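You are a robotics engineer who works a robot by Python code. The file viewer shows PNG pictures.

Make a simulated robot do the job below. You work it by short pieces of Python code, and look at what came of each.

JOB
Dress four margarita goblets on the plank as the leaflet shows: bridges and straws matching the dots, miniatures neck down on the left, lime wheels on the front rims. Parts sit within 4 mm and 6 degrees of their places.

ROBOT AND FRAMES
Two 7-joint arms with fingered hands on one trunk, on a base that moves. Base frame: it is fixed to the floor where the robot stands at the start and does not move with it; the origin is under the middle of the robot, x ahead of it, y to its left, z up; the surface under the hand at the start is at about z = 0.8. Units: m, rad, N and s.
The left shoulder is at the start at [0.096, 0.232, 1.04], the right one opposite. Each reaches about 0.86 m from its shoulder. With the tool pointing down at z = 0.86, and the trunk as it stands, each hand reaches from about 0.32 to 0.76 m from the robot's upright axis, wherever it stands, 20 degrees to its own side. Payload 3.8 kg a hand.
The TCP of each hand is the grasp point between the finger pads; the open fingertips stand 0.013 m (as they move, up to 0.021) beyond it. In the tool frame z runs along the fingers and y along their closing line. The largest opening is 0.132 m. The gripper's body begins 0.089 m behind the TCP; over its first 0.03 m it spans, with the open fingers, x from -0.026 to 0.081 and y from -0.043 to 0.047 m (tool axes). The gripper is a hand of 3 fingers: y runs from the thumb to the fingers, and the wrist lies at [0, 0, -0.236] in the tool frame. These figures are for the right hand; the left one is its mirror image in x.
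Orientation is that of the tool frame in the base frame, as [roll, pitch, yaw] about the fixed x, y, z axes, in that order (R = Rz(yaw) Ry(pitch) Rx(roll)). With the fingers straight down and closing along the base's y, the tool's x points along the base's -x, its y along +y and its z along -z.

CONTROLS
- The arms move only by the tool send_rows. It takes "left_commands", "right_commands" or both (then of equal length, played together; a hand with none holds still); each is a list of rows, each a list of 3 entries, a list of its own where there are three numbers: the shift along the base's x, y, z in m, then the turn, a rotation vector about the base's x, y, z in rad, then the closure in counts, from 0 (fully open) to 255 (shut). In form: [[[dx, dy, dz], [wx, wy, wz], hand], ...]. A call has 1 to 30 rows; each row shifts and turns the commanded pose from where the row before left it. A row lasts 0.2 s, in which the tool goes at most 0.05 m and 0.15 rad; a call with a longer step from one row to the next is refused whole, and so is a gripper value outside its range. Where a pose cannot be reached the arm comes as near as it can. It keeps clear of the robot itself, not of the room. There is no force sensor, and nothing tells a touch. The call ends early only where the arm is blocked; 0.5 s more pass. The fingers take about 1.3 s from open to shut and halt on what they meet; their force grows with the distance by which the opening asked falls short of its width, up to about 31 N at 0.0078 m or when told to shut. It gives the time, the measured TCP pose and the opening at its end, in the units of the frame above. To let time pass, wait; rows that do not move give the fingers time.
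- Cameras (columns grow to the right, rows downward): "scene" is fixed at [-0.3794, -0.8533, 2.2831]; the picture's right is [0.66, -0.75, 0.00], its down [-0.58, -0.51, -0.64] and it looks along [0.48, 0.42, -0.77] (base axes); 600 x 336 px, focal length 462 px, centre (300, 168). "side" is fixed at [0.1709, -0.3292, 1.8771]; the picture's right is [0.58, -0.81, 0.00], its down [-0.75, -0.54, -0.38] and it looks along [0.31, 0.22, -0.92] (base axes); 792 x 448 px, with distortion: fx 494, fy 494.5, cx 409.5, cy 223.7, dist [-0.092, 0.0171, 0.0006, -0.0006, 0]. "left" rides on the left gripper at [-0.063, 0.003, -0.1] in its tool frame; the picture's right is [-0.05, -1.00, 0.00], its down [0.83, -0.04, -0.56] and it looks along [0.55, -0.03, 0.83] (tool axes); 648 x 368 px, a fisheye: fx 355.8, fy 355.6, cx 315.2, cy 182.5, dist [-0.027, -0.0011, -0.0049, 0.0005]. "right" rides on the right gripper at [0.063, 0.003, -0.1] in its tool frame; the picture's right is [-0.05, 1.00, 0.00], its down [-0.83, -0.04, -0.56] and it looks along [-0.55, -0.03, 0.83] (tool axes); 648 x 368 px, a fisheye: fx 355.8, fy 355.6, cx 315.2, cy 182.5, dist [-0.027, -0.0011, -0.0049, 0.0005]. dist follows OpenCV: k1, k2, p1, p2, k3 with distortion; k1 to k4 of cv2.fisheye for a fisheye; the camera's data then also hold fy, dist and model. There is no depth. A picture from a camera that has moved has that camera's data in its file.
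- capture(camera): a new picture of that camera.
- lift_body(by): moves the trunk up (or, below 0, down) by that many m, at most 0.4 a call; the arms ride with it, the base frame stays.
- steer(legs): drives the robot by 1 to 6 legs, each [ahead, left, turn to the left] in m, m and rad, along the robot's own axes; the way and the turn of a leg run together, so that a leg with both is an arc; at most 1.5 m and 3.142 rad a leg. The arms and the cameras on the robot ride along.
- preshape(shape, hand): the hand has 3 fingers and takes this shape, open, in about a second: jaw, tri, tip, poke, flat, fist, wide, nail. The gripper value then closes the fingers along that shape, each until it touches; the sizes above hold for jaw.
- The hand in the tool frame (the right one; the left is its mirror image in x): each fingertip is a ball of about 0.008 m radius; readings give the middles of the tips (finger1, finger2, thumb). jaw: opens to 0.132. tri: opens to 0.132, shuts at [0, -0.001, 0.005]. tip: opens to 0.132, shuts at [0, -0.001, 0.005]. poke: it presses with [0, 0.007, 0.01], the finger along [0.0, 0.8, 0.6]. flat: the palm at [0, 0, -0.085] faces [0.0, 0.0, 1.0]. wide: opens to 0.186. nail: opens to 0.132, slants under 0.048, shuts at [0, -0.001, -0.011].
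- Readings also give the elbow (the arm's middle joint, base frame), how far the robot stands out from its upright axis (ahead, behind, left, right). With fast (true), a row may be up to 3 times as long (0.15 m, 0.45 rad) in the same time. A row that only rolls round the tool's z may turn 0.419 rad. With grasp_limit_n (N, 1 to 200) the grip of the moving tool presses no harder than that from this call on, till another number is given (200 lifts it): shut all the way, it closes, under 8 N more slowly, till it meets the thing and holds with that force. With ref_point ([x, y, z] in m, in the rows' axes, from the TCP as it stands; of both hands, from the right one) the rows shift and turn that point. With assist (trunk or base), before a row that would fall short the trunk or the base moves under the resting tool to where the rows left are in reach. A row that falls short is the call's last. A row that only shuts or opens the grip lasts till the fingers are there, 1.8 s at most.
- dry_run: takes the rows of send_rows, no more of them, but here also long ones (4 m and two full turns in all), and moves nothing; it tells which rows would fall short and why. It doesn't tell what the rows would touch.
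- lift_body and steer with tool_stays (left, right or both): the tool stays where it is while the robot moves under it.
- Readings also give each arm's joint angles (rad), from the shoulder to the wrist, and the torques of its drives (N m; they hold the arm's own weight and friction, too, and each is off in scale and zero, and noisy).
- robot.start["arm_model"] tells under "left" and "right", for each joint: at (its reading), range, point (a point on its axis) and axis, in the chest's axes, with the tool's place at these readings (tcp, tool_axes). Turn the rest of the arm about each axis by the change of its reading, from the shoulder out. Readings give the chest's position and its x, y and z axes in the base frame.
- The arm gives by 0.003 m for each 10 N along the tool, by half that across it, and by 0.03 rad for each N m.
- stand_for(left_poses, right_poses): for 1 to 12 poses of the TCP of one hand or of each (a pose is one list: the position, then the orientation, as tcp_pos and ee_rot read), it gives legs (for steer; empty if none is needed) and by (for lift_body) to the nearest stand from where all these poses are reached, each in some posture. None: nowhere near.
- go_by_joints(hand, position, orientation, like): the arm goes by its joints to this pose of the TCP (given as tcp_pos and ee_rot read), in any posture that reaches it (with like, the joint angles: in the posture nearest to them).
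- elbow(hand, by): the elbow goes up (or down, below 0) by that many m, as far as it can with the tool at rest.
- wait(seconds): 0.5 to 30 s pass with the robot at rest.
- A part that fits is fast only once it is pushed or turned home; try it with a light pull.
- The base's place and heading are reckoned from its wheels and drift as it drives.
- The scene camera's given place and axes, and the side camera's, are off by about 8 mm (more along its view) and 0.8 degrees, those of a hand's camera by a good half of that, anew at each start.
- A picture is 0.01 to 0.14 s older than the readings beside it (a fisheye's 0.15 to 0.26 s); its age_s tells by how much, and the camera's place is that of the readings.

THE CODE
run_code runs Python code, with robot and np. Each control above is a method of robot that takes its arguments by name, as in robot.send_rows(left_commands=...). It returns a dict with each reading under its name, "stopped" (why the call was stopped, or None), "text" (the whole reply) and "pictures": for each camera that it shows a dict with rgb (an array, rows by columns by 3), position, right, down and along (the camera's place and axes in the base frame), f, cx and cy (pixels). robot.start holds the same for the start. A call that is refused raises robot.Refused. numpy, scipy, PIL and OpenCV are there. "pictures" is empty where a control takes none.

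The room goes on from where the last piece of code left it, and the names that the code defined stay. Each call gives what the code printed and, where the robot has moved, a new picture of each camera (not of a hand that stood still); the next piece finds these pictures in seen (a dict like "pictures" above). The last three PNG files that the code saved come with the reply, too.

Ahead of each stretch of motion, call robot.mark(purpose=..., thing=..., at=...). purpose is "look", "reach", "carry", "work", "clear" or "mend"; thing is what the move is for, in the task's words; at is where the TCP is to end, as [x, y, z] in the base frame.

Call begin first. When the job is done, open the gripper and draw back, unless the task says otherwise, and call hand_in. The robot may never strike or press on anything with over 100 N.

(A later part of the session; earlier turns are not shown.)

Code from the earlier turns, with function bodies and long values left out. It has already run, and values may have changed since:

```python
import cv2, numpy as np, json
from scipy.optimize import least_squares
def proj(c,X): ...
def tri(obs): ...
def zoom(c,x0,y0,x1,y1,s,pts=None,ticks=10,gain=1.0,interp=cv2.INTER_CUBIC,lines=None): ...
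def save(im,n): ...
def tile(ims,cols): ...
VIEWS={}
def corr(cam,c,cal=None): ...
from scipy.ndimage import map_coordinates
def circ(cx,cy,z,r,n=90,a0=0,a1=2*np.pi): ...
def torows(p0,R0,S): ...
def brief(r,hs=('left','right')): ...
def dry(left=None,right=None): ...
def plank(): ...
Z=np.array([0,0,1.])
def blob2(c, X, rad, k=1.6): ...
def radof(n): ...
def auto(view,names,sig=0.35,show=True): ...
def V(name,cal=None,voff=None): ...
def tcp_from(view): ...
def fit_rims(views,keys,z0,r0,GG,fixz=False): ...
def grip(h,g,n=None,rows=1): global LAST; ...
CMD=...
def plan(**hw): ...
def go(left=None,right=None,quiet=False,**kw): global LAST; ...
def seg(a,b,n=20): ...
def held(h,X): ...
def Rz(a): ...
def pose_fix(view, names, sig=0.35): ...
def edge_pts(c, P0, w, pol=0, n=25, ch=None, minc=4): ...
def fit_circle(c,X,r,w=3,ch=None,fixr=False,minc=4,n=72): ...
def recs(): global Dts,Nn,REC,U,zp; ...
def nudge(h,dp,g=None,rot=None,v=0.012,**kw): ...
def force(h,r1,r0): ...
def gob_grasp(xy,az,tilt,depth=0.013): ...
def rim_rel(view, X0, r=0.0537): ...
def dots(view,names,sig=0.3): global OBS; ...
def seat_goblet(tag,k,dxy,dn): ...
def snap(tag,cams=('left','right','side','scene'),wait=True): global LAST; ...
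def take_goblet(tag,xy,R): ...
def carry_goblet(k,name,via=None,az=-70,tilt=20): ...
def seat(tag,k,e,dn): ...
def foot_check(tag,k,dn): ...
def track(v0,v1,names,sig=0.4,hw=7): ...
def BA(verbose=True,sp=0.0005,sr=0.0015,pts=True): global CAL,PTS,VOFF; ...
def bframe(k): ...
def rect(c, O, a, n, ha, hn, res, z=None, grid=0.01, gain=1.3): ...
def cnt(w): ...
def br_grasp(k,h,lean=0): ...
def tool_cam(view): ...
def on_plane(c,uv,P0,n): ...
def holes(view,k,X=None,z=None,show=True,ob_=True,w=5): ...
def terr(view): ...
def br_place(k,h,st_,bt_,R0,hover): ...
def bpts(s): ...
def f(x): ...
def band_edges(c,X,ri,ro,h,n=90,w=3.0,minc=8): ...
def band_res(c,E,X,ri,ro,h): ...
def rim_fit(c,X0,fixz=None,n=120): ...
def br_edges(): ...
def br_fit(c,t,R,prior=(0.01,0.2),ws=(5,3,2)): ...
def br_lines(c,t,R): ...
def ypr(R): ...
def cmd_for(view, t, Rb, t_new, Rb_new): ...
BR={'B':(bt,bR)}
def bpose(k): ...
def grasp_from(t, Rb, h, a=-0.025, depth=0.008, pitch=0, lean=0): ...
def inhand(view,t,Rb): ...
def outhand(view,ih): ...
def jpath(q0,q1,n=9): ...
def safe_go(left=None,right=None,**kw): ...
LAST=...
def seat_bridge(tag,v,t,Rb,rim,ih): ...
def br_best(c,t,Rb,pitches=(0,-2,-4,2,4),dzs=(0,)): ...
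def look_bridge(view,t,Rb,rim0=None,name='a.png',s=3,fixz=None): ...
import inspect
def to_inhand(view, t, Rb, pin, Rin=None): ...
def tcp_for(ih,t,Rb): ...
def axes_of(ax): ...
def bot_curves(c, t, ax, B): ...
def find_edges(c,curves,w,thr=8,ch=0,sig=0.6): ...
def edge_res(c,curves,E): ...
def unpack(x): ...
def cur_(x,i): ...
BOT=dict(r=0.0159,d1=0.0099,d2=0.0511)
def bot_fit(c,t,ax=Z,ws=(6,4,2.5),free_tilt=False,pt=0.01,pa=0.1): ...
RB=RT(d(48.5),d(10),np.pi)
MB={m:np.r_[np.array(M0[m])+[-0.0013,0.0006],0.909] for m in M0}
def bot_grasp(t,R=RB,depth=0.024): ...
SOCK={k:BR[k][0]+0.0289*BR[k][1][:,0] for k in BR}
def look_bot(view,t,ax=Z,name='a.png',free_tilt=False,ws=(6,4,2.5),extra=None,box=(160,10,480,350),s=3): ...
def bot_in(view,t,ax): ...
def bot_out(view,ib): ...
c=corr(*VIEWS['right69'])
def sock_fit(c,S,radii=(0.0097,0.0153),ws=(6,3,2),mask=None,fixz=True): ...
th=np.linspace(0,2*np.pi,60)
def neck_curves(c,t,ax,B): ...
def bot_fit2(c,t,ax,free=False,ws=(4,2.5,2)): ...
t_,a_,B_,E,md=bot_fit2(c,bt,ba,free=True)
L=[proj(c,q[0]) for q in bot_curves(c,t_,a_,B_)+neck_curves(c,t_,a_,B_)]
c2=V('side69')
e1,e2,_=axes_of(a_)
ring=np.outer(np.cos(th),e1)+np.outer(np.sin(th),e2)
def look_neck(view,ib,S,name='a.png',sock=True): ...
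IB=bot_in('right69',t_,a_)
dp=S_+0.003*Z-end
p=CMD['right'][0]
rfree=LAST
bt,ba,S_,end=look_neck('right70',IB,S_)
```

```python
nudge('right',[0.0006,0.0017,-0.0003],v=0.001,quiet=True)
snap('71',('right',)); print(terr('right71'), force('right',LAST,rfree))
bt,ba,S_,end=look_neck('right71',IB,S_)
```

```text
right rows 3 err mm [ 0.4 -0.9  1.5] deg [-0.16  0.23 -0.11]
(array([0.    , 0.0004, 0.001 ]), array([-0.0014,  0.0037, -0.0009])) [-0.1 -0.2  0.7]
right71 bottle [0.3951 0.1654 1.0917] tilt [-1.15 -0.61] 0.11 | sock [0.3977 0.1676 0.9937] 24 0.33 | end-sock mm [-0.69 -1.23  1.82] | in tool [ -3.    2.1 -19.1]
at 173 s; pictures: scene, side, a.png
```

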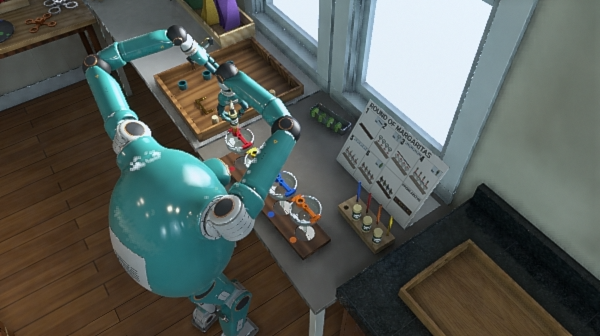

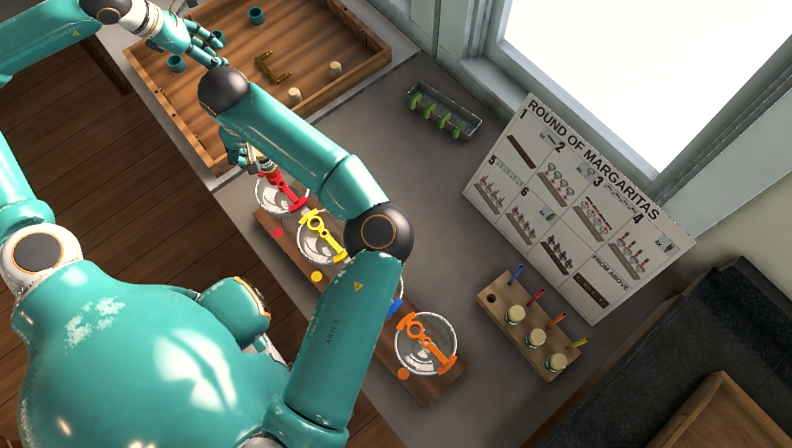

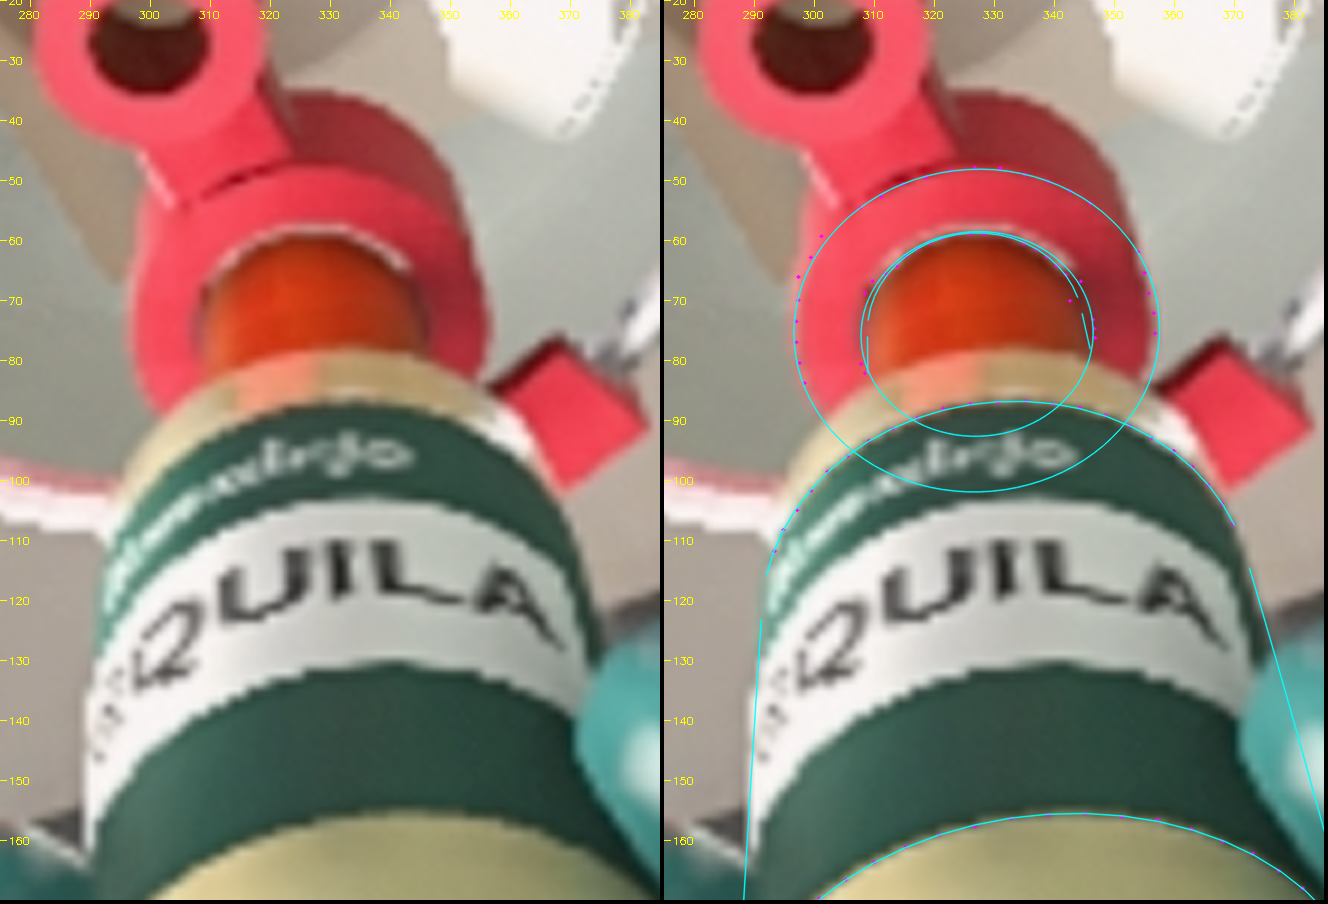

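```python
def ring_edges(c,S,yaw,w,mask=None):
    # S: big socket centre. Edges where the colour leaves that of the ring's top face.
    img=cv2.GaussianBlur(c['rgb'].astype(np.float32),(0,0),0.5); a=np.array([np.cos(yaw),np.sin(yaw),0]); out=[]
    s=np.linspace(-w,w,int(8*w)+1)
    for k,(off,r,rm) in enumerate(((0,0.0097,0.0125),(0,0.0153,0.0125),(-0.0289,0.00467,0.007),(-0.0289,0.0093,0.007))):
        n=48 if off==0 else 28; th=np.linspace(0,2*np.pi,n,endpoint=False); rad=np.stack([np.cos(th),np.sin(th),0*th],1)
        Q=S+off*a+r*rad; P=proj(c,Q); Pm=proj(c,S+off*a+rm*rad); tt=np.roll(P,-1,0)-np.roll(P,1,0); nn=np.stack([tt[:,1],-tt[:,0]],1); nn/=np.linalg.norm(nn,axis=1,keepdims=True); nn*=np.sign(((P-Pm)*nn).sum(1))[:,None]
        ok=np.ones(n,bool) if mask is None else mask(P[:,0],P[:,1])&mask(Pm[:,0],Pm[:,1])
        if r>rm: ok&=np.abs(rad@a)*r<np.sqrt(r*r-0.0065**2)
        for i in np.where(ok)[0]:
            q=np.vstack([P[i]+s[:,None]*nn[i],Pm[i]])
            if q.min()<1 or q[:,0].max()>img.shape[1]-2 or q[:,1].max()>img.shape[0]-2: continue
            v=np.stack([map_coordinates(img[...,m],[q[:,1],q[:,0]],order=1) for m in range(3)],1); g=np.gradient(np.linalg.norm(v[:-1]-v[-1],axis=1),s); j=np.argmax(g)
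            if g[j]<8 or j in(0,len(s)-1): continue
            ww=np.clip(g-0.6*g[j],0,None)*(np.abs(s-s[j])<1.3); out.append((off,*(r*rad[i,:2]),*(P[i]+nn[i]*(ww@s)/ww.sum()),*nn[i]))
    return np.array(out)
def sock_fit2(c,S,yaw,mask=None,ws=(4,2.5,2),pz=0.0007):
    x=np.zeros(4); S=np.array(S,float)
    def res(y,E):
        a=np.array([np.cos(yaw+y[3]),np.sin(yaw+y[3]),0]); Q=S+y[:3]+E[:,:1]*a+np.c_[E[:,1:3],0*E[:,0]]
        return ((proj(c,Q)-E[:,3:5])*E[:,5:7]).sum(1)
    for w in ws:
        E=ring_edges(c,S+x[:3],yaw+x[3],w,mask)
        s=least_squares(lambda y:np.r_[res(y,E),0.4*y[2]/pz,0.4*y[3]/0.01],x,loss='cauchy',f_scale=0.4,x_scale=0.001); x=s.x
    return S+x[:3],yaw+x[3],E,np.median(np.abs(s.fun[:-2]))
def look_neck(view,ib,k,name='a.png',refit=False,S=None):
    c=corr(*VIEWS[view]); t,a=bot_out(view,ib); B=BOT; S=SOCK[k] if S is None else S
    t1,a1,E,md=bot_fit(c,t,a,free_tilt=True); 
    dl=1000*((t1-0.03*a1)-(t-0.03*a)); da=np.degrees(a1-a)[:2]
    if refit: t,a,B,E,md=bot_fit2(c,t,a)
    e1,e2,_=axes_of(a); th=np.linspace(0,2*np.pi,40); ring=np.outer(np.cos(th),e1)+np.outer(np.sin(th),e2)
    hull=[cv2.convexHull(np.vstack([proj(c,t-d0*a+r*ring),proj(c,t-d1*a+r*ring)]).astype(np.float32)) for d0,d1,r in((0,0.062,0.0163),(0.06,min(B['L'],t[2]-S[2]),0.0089))]
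    mask=lambda u,v:np.array([max(cv2.pointPolygonTest(h_,(float(x),float(y)),True) for h_ in hull)<-1.2 for x,y in zip(u,v)])
    S2,yw,E2,md2=sock_fit2(c,S,np.arctan2(BR[k][1][1,0],BR[k][1][0,0]),mask=mask,ws=(6,4,2.5,2)); end=t-B['L']*a
    print(view,'bottle',t,'tilt',np.round(np.degrees(a[:2]),2),'label moved',np.round(dl,1),np.round(da,1),'| sock',S2,'yaw %.1f'%np.degrees(yw),len(E2),'%.2f'%md2,'| end-sock mm',np.round(1000*(end-S2),2))
    L=[proj(c,q[0]) for q in bot_curves(c,t,a,B)+neck_curves(c,t,a,B)]+[proj(c,circ(*S2,r)) for r in(0.0097,0.0153)]
    save(tile([zoom(c,275,10,385,170,6,ticks=10,gain=1.2),zoom(c,275,10,385,170,6,ticks=10,gain=1.2,lines=L,pts=E2[:,3:5])],2),name)
    return t,a,S2,end
for v in['right69','right70','right71']: bt,ba,S_,end=look_neck(v,IB,'R')
```

```text
right69 bottle [0.3943 0.1712 1.1146] tilt [-1.78 -1.1 ] label moved [ 0.2  0.3 -0.7] [0.2 0.2] | sock [0.3965 0.1673 0.9933] yaw 78.3 94 0.21 | end-sock mm [ 0.81  5.76 25.18]
right70 bottle [0.3945 0.1628 1.0902] tilt [-1.38 -0.68] label moved [-0.  -0.1  0.2] [0.2 0. ] | sock [0.3954 0.1699 0.9935] yaw 78.8 30 0.86 | end-sock mm [ 1.39 -5.93  0.56]
right71 bottle [0.3953 0.1658 1.0908] tilt [-1.38 -0.76] label moved [ 0.  -0.  -0.1] [0.4 0.4] | sock [0.3979 0.1678 0.9908] yaw 78.0 83 0.25 | end-sock mm [-0.32 -0.72  3.86]
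at 173 s; pictures: a.png
```

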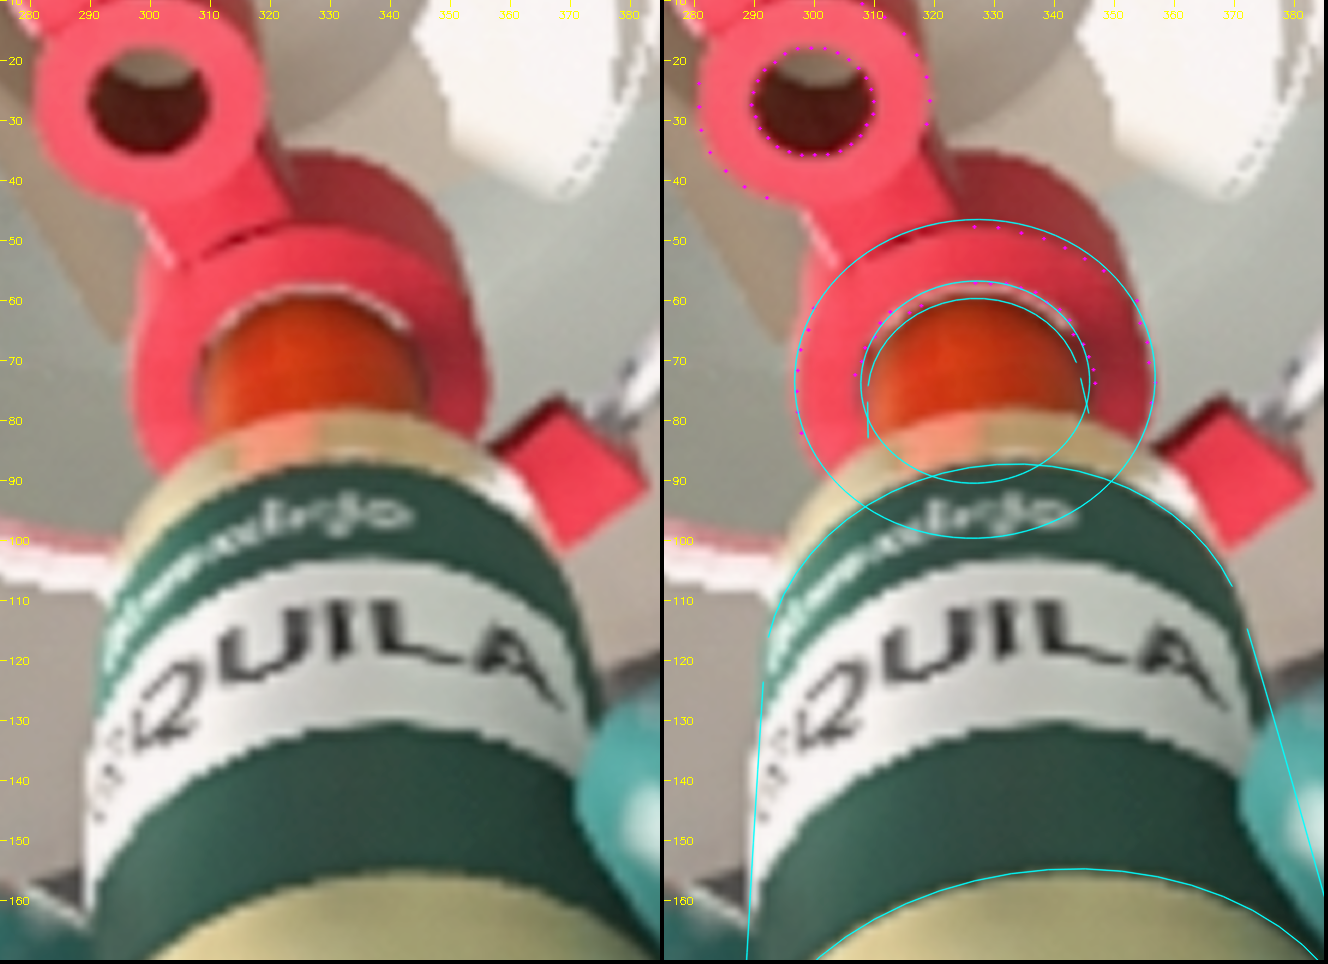

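```python
p=CMD['right'][0]
go(right=[dict(p=p+[0.0003,0.0005,-0.001],v=0.001,b=0.0002),dict(p=p+[0.0003,0.0005,-0.0072],v=0.002)],quiet=True)
snap('72',('right',)); print(terr('right72'), force('right',LAST,rfree))
SOCK['R']=np.array([0.397,0.1673,0.993])
bt,ba,S_,end=look_neck('right72',IB,'R')
```

```text
right rows 6 err mm [ 0.8 -1.   0.8] deg [-0.11  0.19  0.01]
(array([0.0002, 0.0005, 0.0015]), array([-0.0008,  0.0037, -0.    ])) [-0.1 -0.3  1. ]
right72 bottle [0.3958 0.1664 1.0841] tilt [-1.37 -0.79] label moved [ 0. -0. -0.] [0.2 0.2] | sock [0.3992 0.1691 0.9917] yaw 77.3 58 0.17 | end-sock mm [-1.15 -1.34 -3.72]
at 175 s; pictures: scene, right, side, a.png
```

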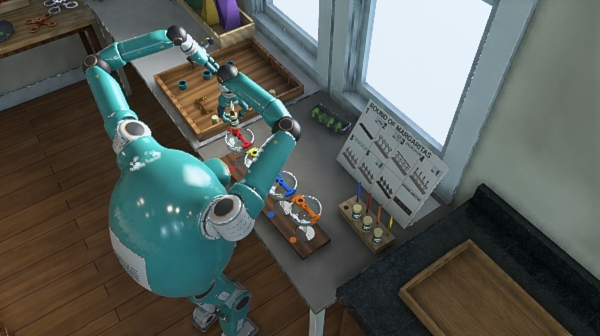

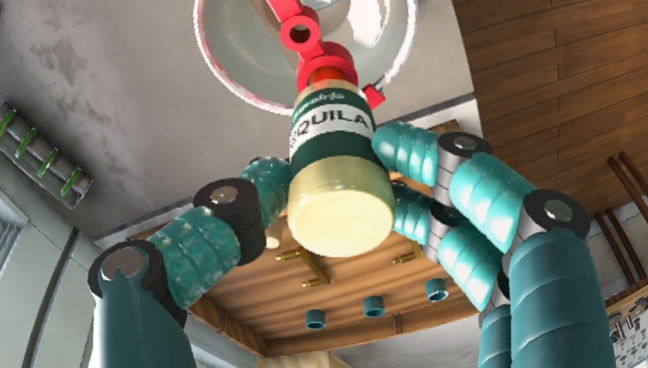

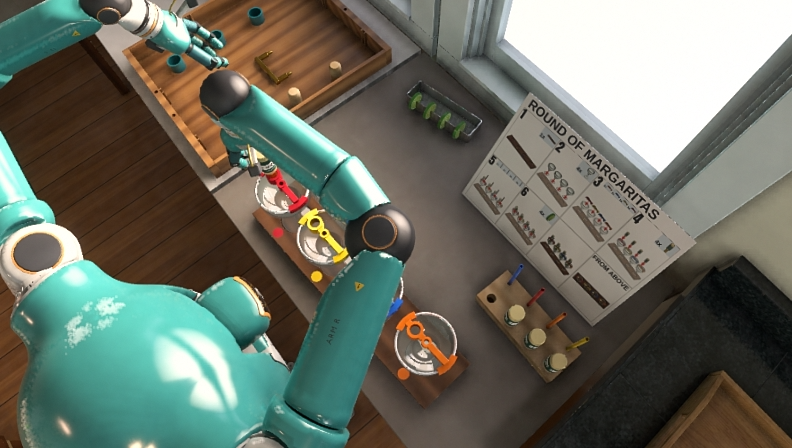

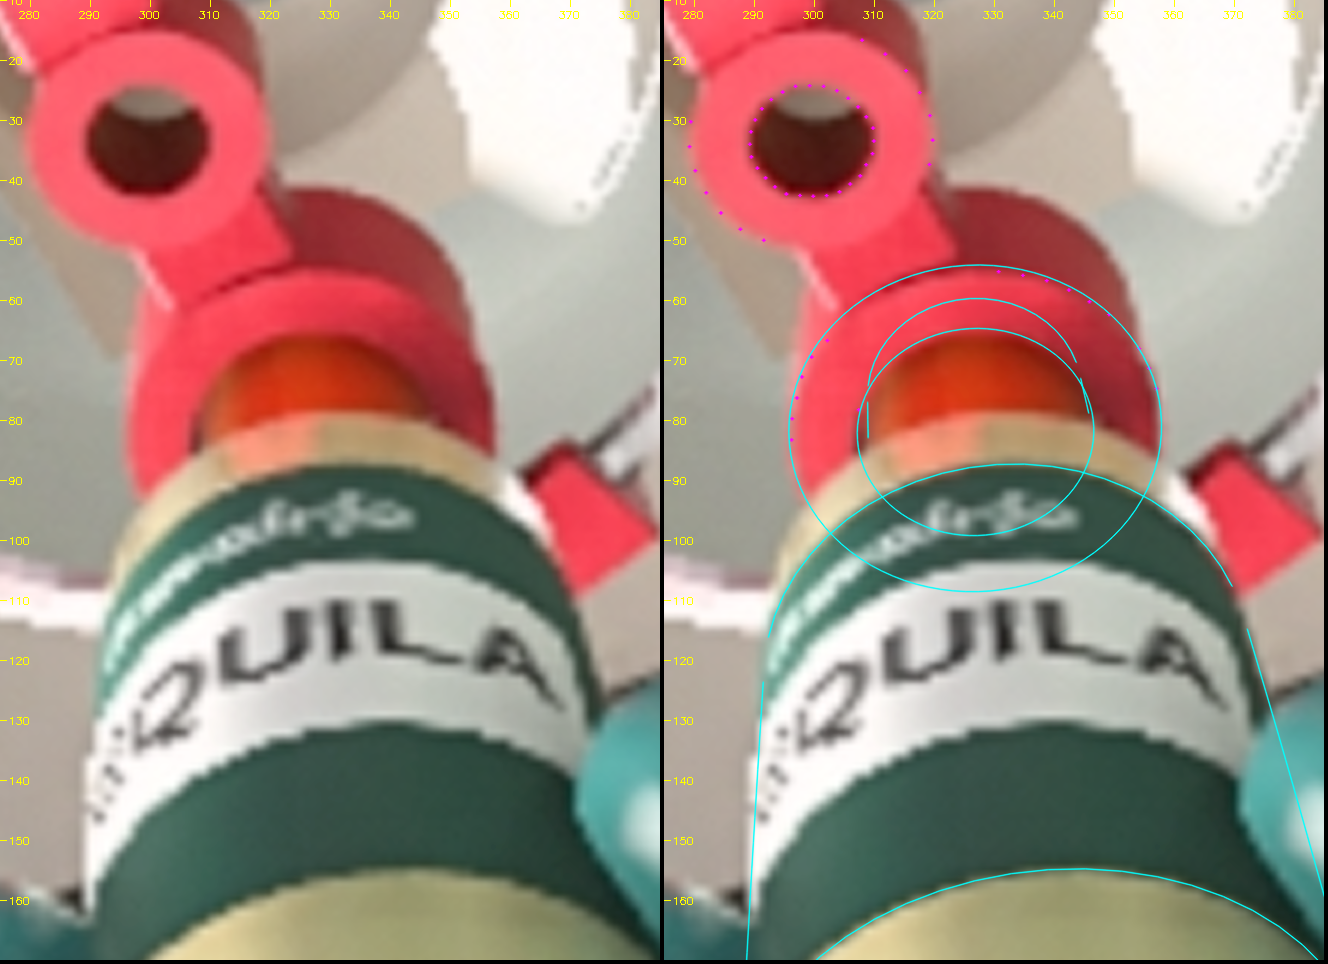

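```python
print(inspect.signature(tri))
obs=[('right58',(180.5,126)),('right59',(128,183)),('right66',(376,82)),('right67',(388,118)),('right61',(114.5,119.7)),('right65',(108,137.7))]
f=lambda X:np.concatenate([proj(corr(*VIEWS[v]),X[None])[0]-uv for v,uv in obs])
s=least_squares(f,[0.47,-0.29,0.836],loss='soft_l1'); print('rack corner',s.x,np.round(s.fun,1))
p=CMD['right'][0]
go(right=[dict(p=p+[0.0007,0.0006,-0.016],v=0.004)],quiet=True)
snap('73',('right',)); print(terr('right73'), force('right',LAST,rfree))
bt,ba,S_,end=look_neck('right73',IB,'R',S=S_)
```

```text
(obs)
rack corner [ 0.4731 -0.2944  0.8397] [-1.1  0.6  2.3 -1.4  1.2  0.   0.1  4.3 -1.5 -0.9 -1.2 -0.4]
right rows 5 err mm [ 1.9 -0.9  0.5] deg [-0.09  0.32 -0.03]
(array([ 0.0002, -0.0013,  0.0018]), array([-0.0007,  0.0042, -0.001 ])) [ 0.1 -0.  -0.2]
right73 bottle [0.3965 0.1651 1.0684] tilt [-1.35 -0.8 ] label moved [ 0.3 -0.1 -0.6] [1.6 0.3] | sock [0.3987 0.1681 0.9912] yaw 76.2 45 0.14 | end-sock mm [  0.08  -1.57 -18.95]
at 177 s; pictures: scene, right, side, a.png
```

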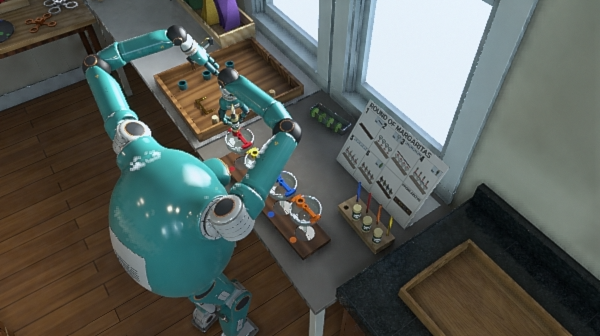

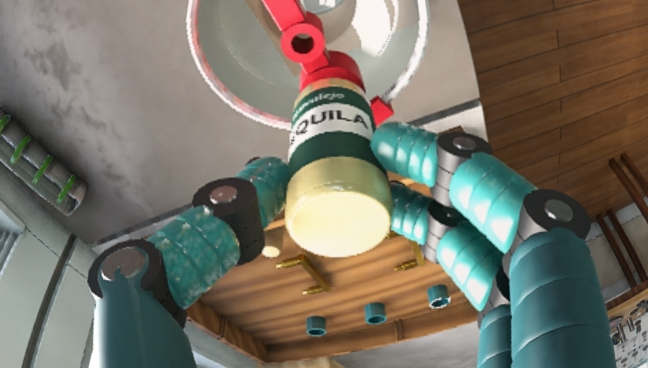

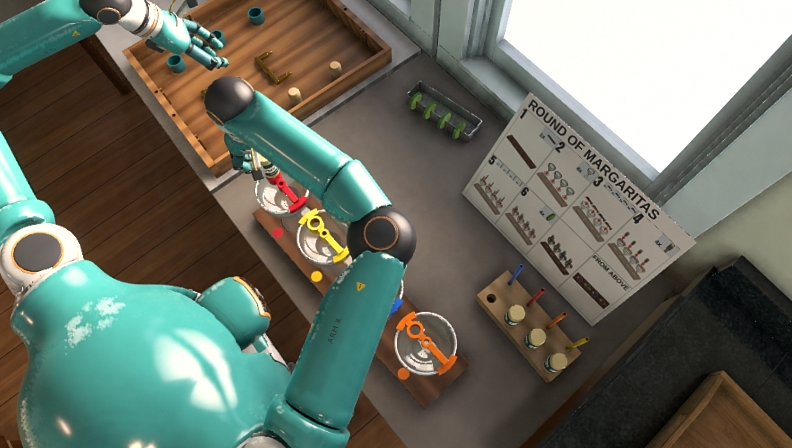

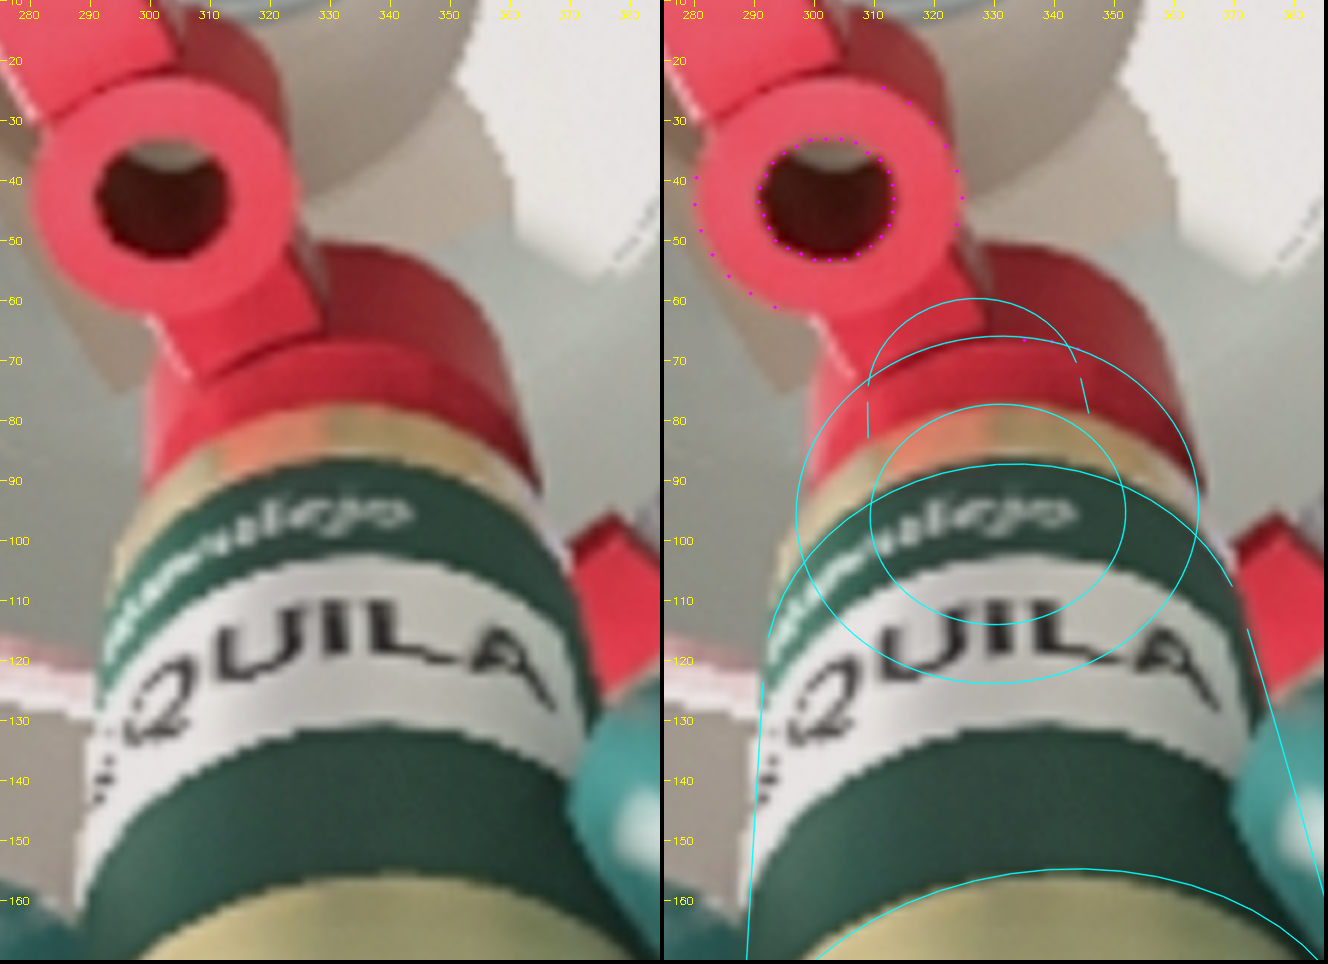

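```python
p=CMD['right'][0]
go(right=[dict(p=p+[-0.0003,0.0002,-0.0075],v=0.003)],quiet=True)
snap('74',('right',)); print(terr('right74'), force('right',LAST,rfree))
bt,ba,S_,end=look_neck('right74',IB,'R',S=S_)
```

```text
right rows 4 err mm [ 1.8 -0.1  4.2] deg [ 0.23  0.08 -0.09]
(array([ 0.0012, -0.0014,  0.0056]), array([ 0.0033,  0.0019, -0.0021])) [ 0.1 -0.6  8.5]
right74 bottle [0.3971 0.1652 1.0648] tilt [-1.48 -1.03] label moved [ 0.4 -0.   1.5] [1.8 1.2] | sock [0.3988 0.1675 0.9918] yaw 78.7 42 0.15 | end-sock mm [  0.81  -0.62 -23.2 ]
at 178 s; pictures: scene, right, side, a.png
```

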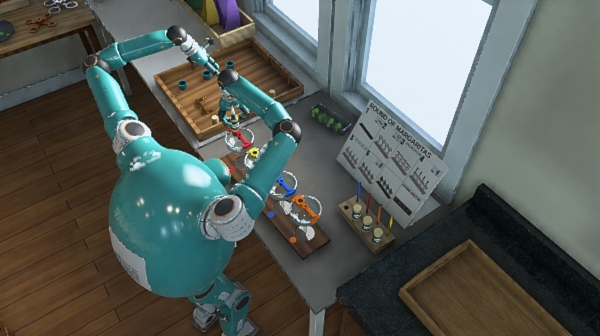

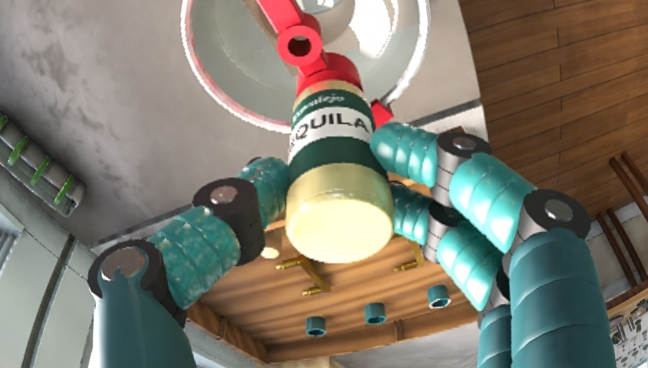

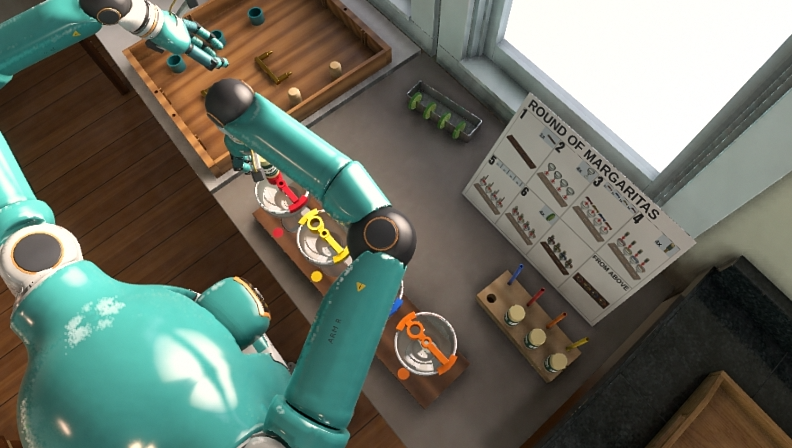

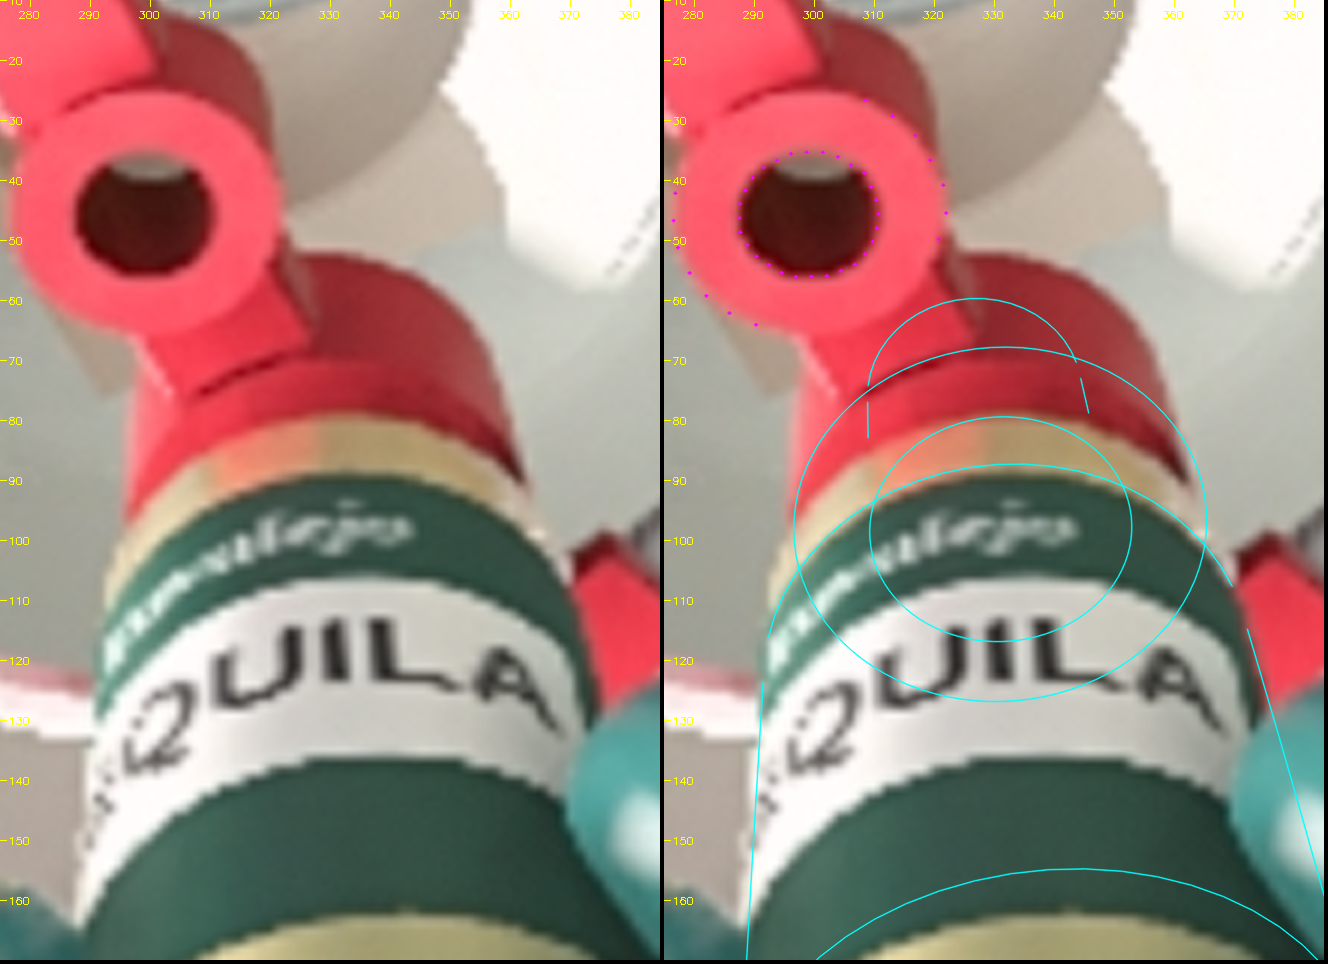

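```python
snap('74',('left',),wait=False)
c=corr(*VIEWS['left74']); uv=proj(c,np.array([[0.398,0.167,1.0]]))[0]; print(uv)
save(c['rgb'],'a.png')
u,v=np.round(uv).astype(int)
save(zoom(c,u-70,v-70,u+70,v+70,6,gain=1.3),'b.png')
```

```text
[566.8474 214.6819]
at 178 s; pictures: a.png, b.png
```

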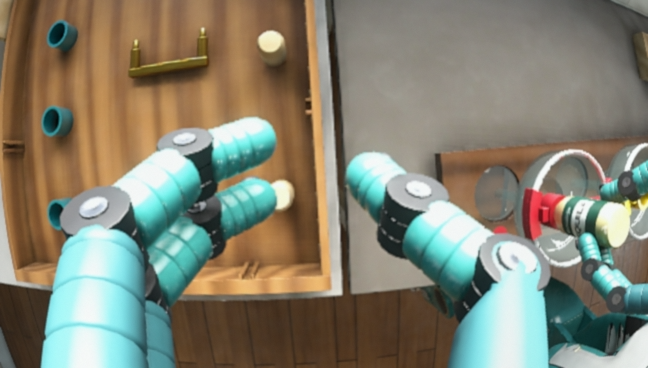

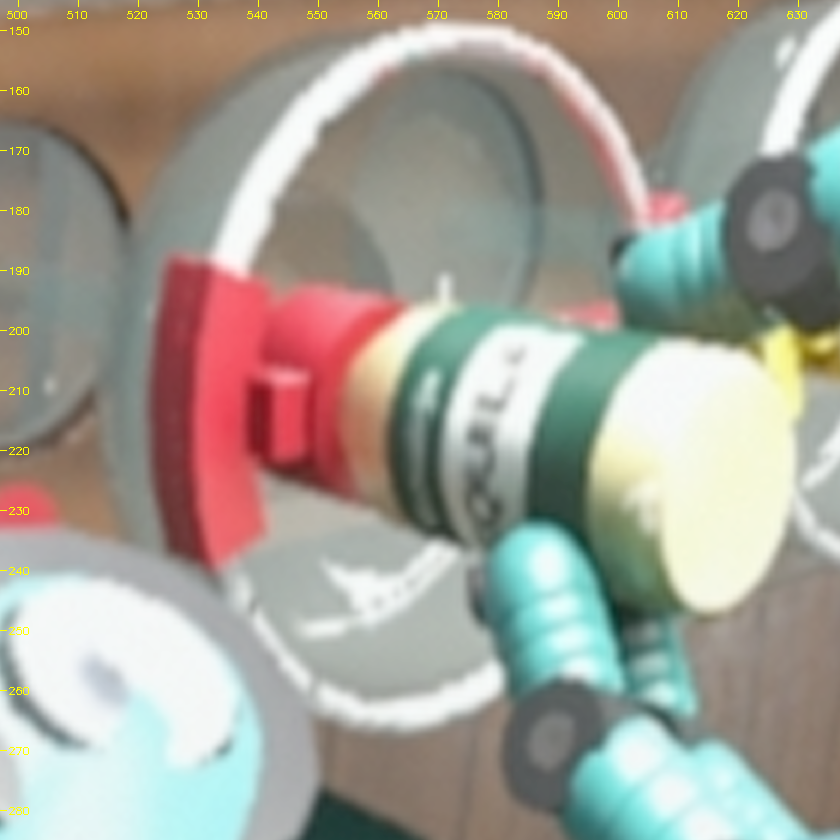

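```python
obs=[('right58',(180.5,126)),('right59',(128,183)),('right66',(376,82)),('right67',(388,118)),('right61',(114.5,119.7)),('right65',(108,137.7))]
offs={}
for v,_ in obs:
    c=corr(*VIEWS[v]); t,a,E,md=bot_fit(c,MB['m1'],ws=(6,4,2.5),pt=0.004); offs[v]=t-MB['m1']; print(v,np.round(1000*offs[v],1),len(E),md)
f=lambda X:np.concatenate([proj(corr(*VIEWS[v]),(X+offs[v])[None])[0]-uv for v,uv in obs])
s=least_squares(f,[0.47,-0.29,0.836],loss='soft_l1'); print('rack corner',s.x,np.round(s.fun,1))
c=corr(*VIEWS['right74']); t,a,E,md=bot_fit(c,bt,free_tilt=True); print(t,np.degrees(a[:2]))
c=corr(*VIEWS['left74']); t2,a2,E,md=bot_fit(c,t,ws=(6,4,2.5),pt=0.003); print(t2,len(E),md)
L=[proj(c,q[0]) for q in bot_curves(c,t2,Z,BOT)]+[proj(c,circ(t2[0],t2[1],t2[2]-dd,r)) for dd,r in((0.073,0.0153),(0.073,0.0097))]
save(tile([zoom(c,520,180,600,245,11,gain=1.2),zoom(c,520,180,600,245,11,gain=1.2,lines=L)],2),'b.png')
```

```text
right58 [ 0.  -0.   0.1] 67 0.13195502418702665
right59 [1.1 0.  0.4] 30 0.05221038957325036
right66 [ 0.6 -1.2  1.9] 71 0.1540498089901144
right67 [-0.7 -2.1  1.6] 78 0.17235279684299395
right61 [-0.1  0.6 -0.1] 67 0.13606629640325346
right65 [-0.5  0.1  0. ] 67 0.0917442859990609
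rack corner [ 0.4725 -0.2944  0.8396] [ 0.   0.   0.4 -0.2  0.2  0.2 -0.1  1.8 -0.6 -0.7 -0.2 -0.8]
[0.3984 0.1658 1.0663] [0.2871 0.1713]
[0.3998 0.1688 1.0638] 62 0.2019352241280269
at 178 s; pictures: b.png
```

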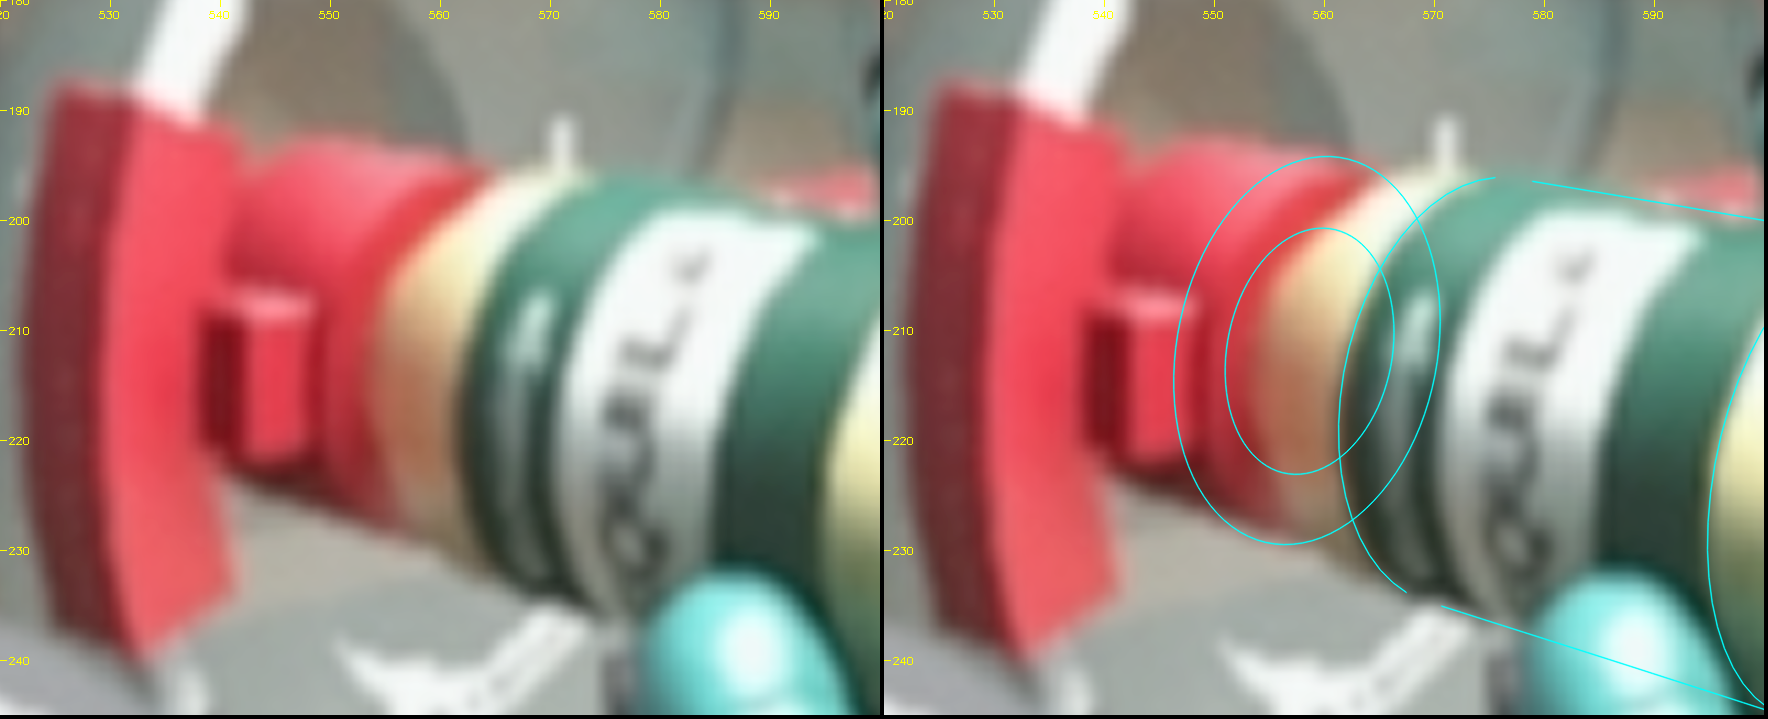

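```python
robot.mark(purpose='clear',thing='miniature 1',at=list(CMD['right'][0]+0.06*Z))
nudge('right',[0,0,0.0035],quiet=True)
grip('right',cnt(0.044))
snap('75',('right','left'),wait=False)
c=corr(*VIEWS['right75']); t,a,E,md=bot_fit(c,t,free_tilt=True); print(t,np.degrees(a[:2]),md, force('right',LAST,rfree))
c=corr(*VIEWS['left75']); t2,a2,E,md=bot_fit(c,t2,ws=(6,4,2.5),pt=0.003,free_tilt=True); print(t2,np.degrees(a2[:2]),len(E),md)
save(tile([zoom(corr(*VIEWS[v]),500,145,640,285,5,gain=1.2) for v in('left74','left75')],2),'b.png')
```

```text
right rows 1 err mm [1.4 0.2 1.1] deg [ 0.    0.25 -0.03]
t 180.1 stopped None chest [-0.012, 0.0, 1.1779] base [-0.0019, 0.0017, -0.0]
right [0.3988, 0.1649, 1.0456] [3.139, 0.173, -2.208] open 0.0433 tips [[0.0115, 0.0293, 0.0059], [-0.0118, 0.0301, 0.0052], [-0.0003, -0.0312, 0.0035]] 
   q [1.876, 0.25, -1.168, 1.415, -1.562, 1.545, 2.197] tq [15.45, 5.25, 6.16, -0.29, -0.1, -0.1, -0.01] elb [0.343, -0.1605, 1.2416]
[0.3983 0.1683 1.068 ] [-0.1305  0.5367] 0.15236898517639433 [ 0.1 -0.4  1.4]
[0.3997 0.1697 1.0642] [0.0855 0.5973] 74 0.11435973507305247
at 180 s; pictures: scene, right, side, b.png
```

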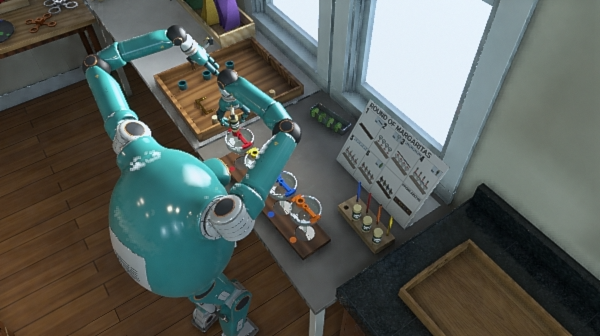

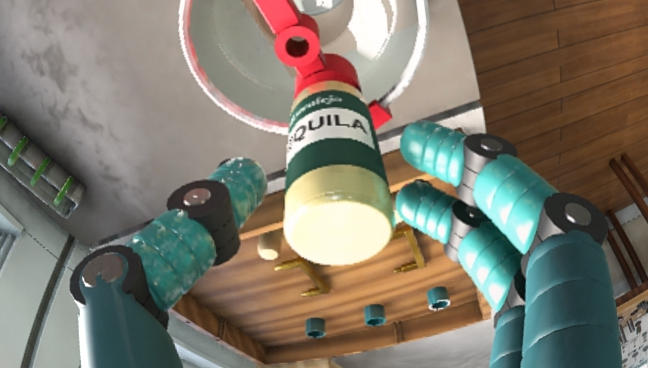

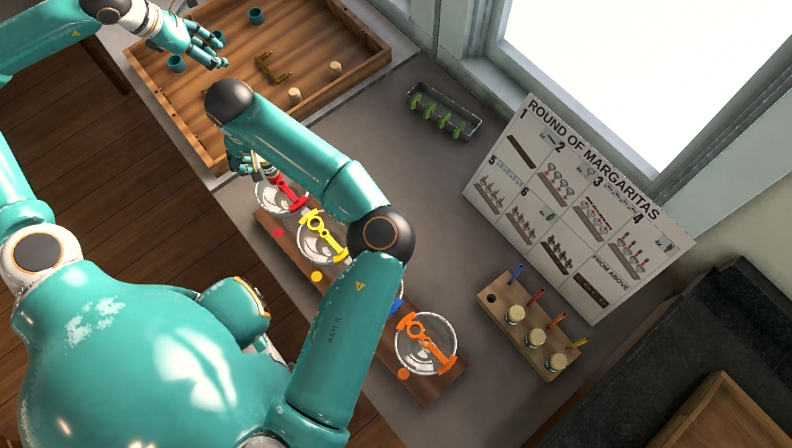

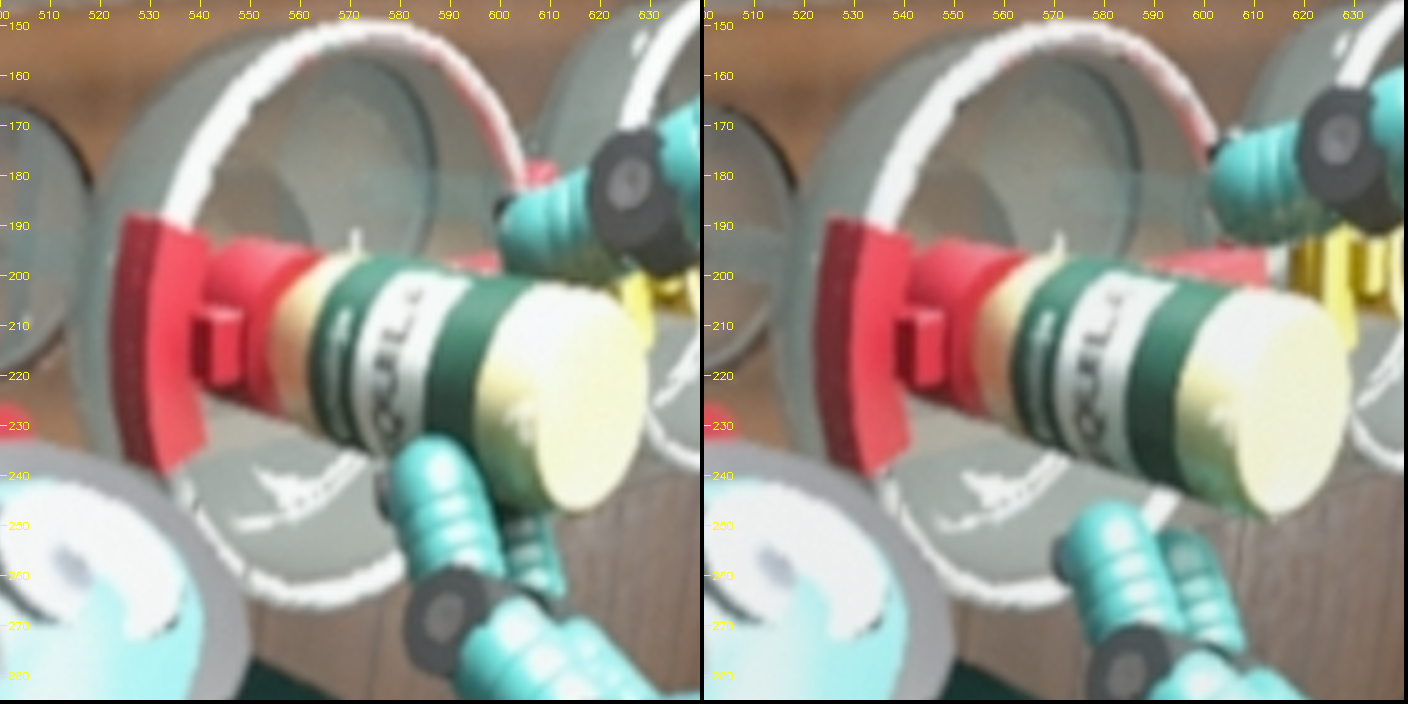

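```python
def reach_bottle(m,tag):
    pg=bot_grasp(MB[m]); p=CMD['right'][0]
    robot.mark(purpose='reach',thing='miniature '+m[1],at=list(pg))
    W=[dict(p=p+0.065*Z,v=0.025,b=0.012),dict(p=pg+[0,0.01,0.16],R=RB,g=cnt(0.044),v=0.047,b=0.06),dict(p=pg+0.04*Z,v=0.035,b=0.01),dict(p=pg+0.001*Z,v=0.016)]
    safe_go(right=W); snap(tag,('right',)); print(terr('right'+tag))
    return look_bot('right'+tag,MB[m],box=(200,40,460,280))
bt,ba=reach_bottle('m2','76')
```

```text
right rows 21 err mm [ 0.4 -1.8  2.5] deg [ 0.05 -0.24  0.15]
t 184.7 stopped None chest [-0.012, 0.0, 1.1779] base [-0.0019, 0.0017, -0.0]
right [0.4677, -0.3836, 0.8934] [-3.139, 0.178, -2.292] open 0.0432 tips [[0.0126, 0.0301, 0.0048], [-0.0118, 0.0301, 0.0052], [-0.0003, -0.0312, 0.0035]] 
   q [1.021, 1.438, -0.991, 1.705, -1.529, 1.225, 1.211] tq [11.9, 9.47, 6.27, 0.58, -0.04, -0.1, 0.07] elb [0.1685, -0.5305, 1.1783]
(array([0.0007, 0.0004, 0.0021]), array([ 0.0035, -0.0024,  0.0034]))
right76 bottle [ 0.4671 -0.3813  0.9098] tilt deg [-0. -0.] 76 0.14 | grip pt in tool [1.9 0.7 7. ]
at 185 s; pictures: scene, right, side, a.png
```

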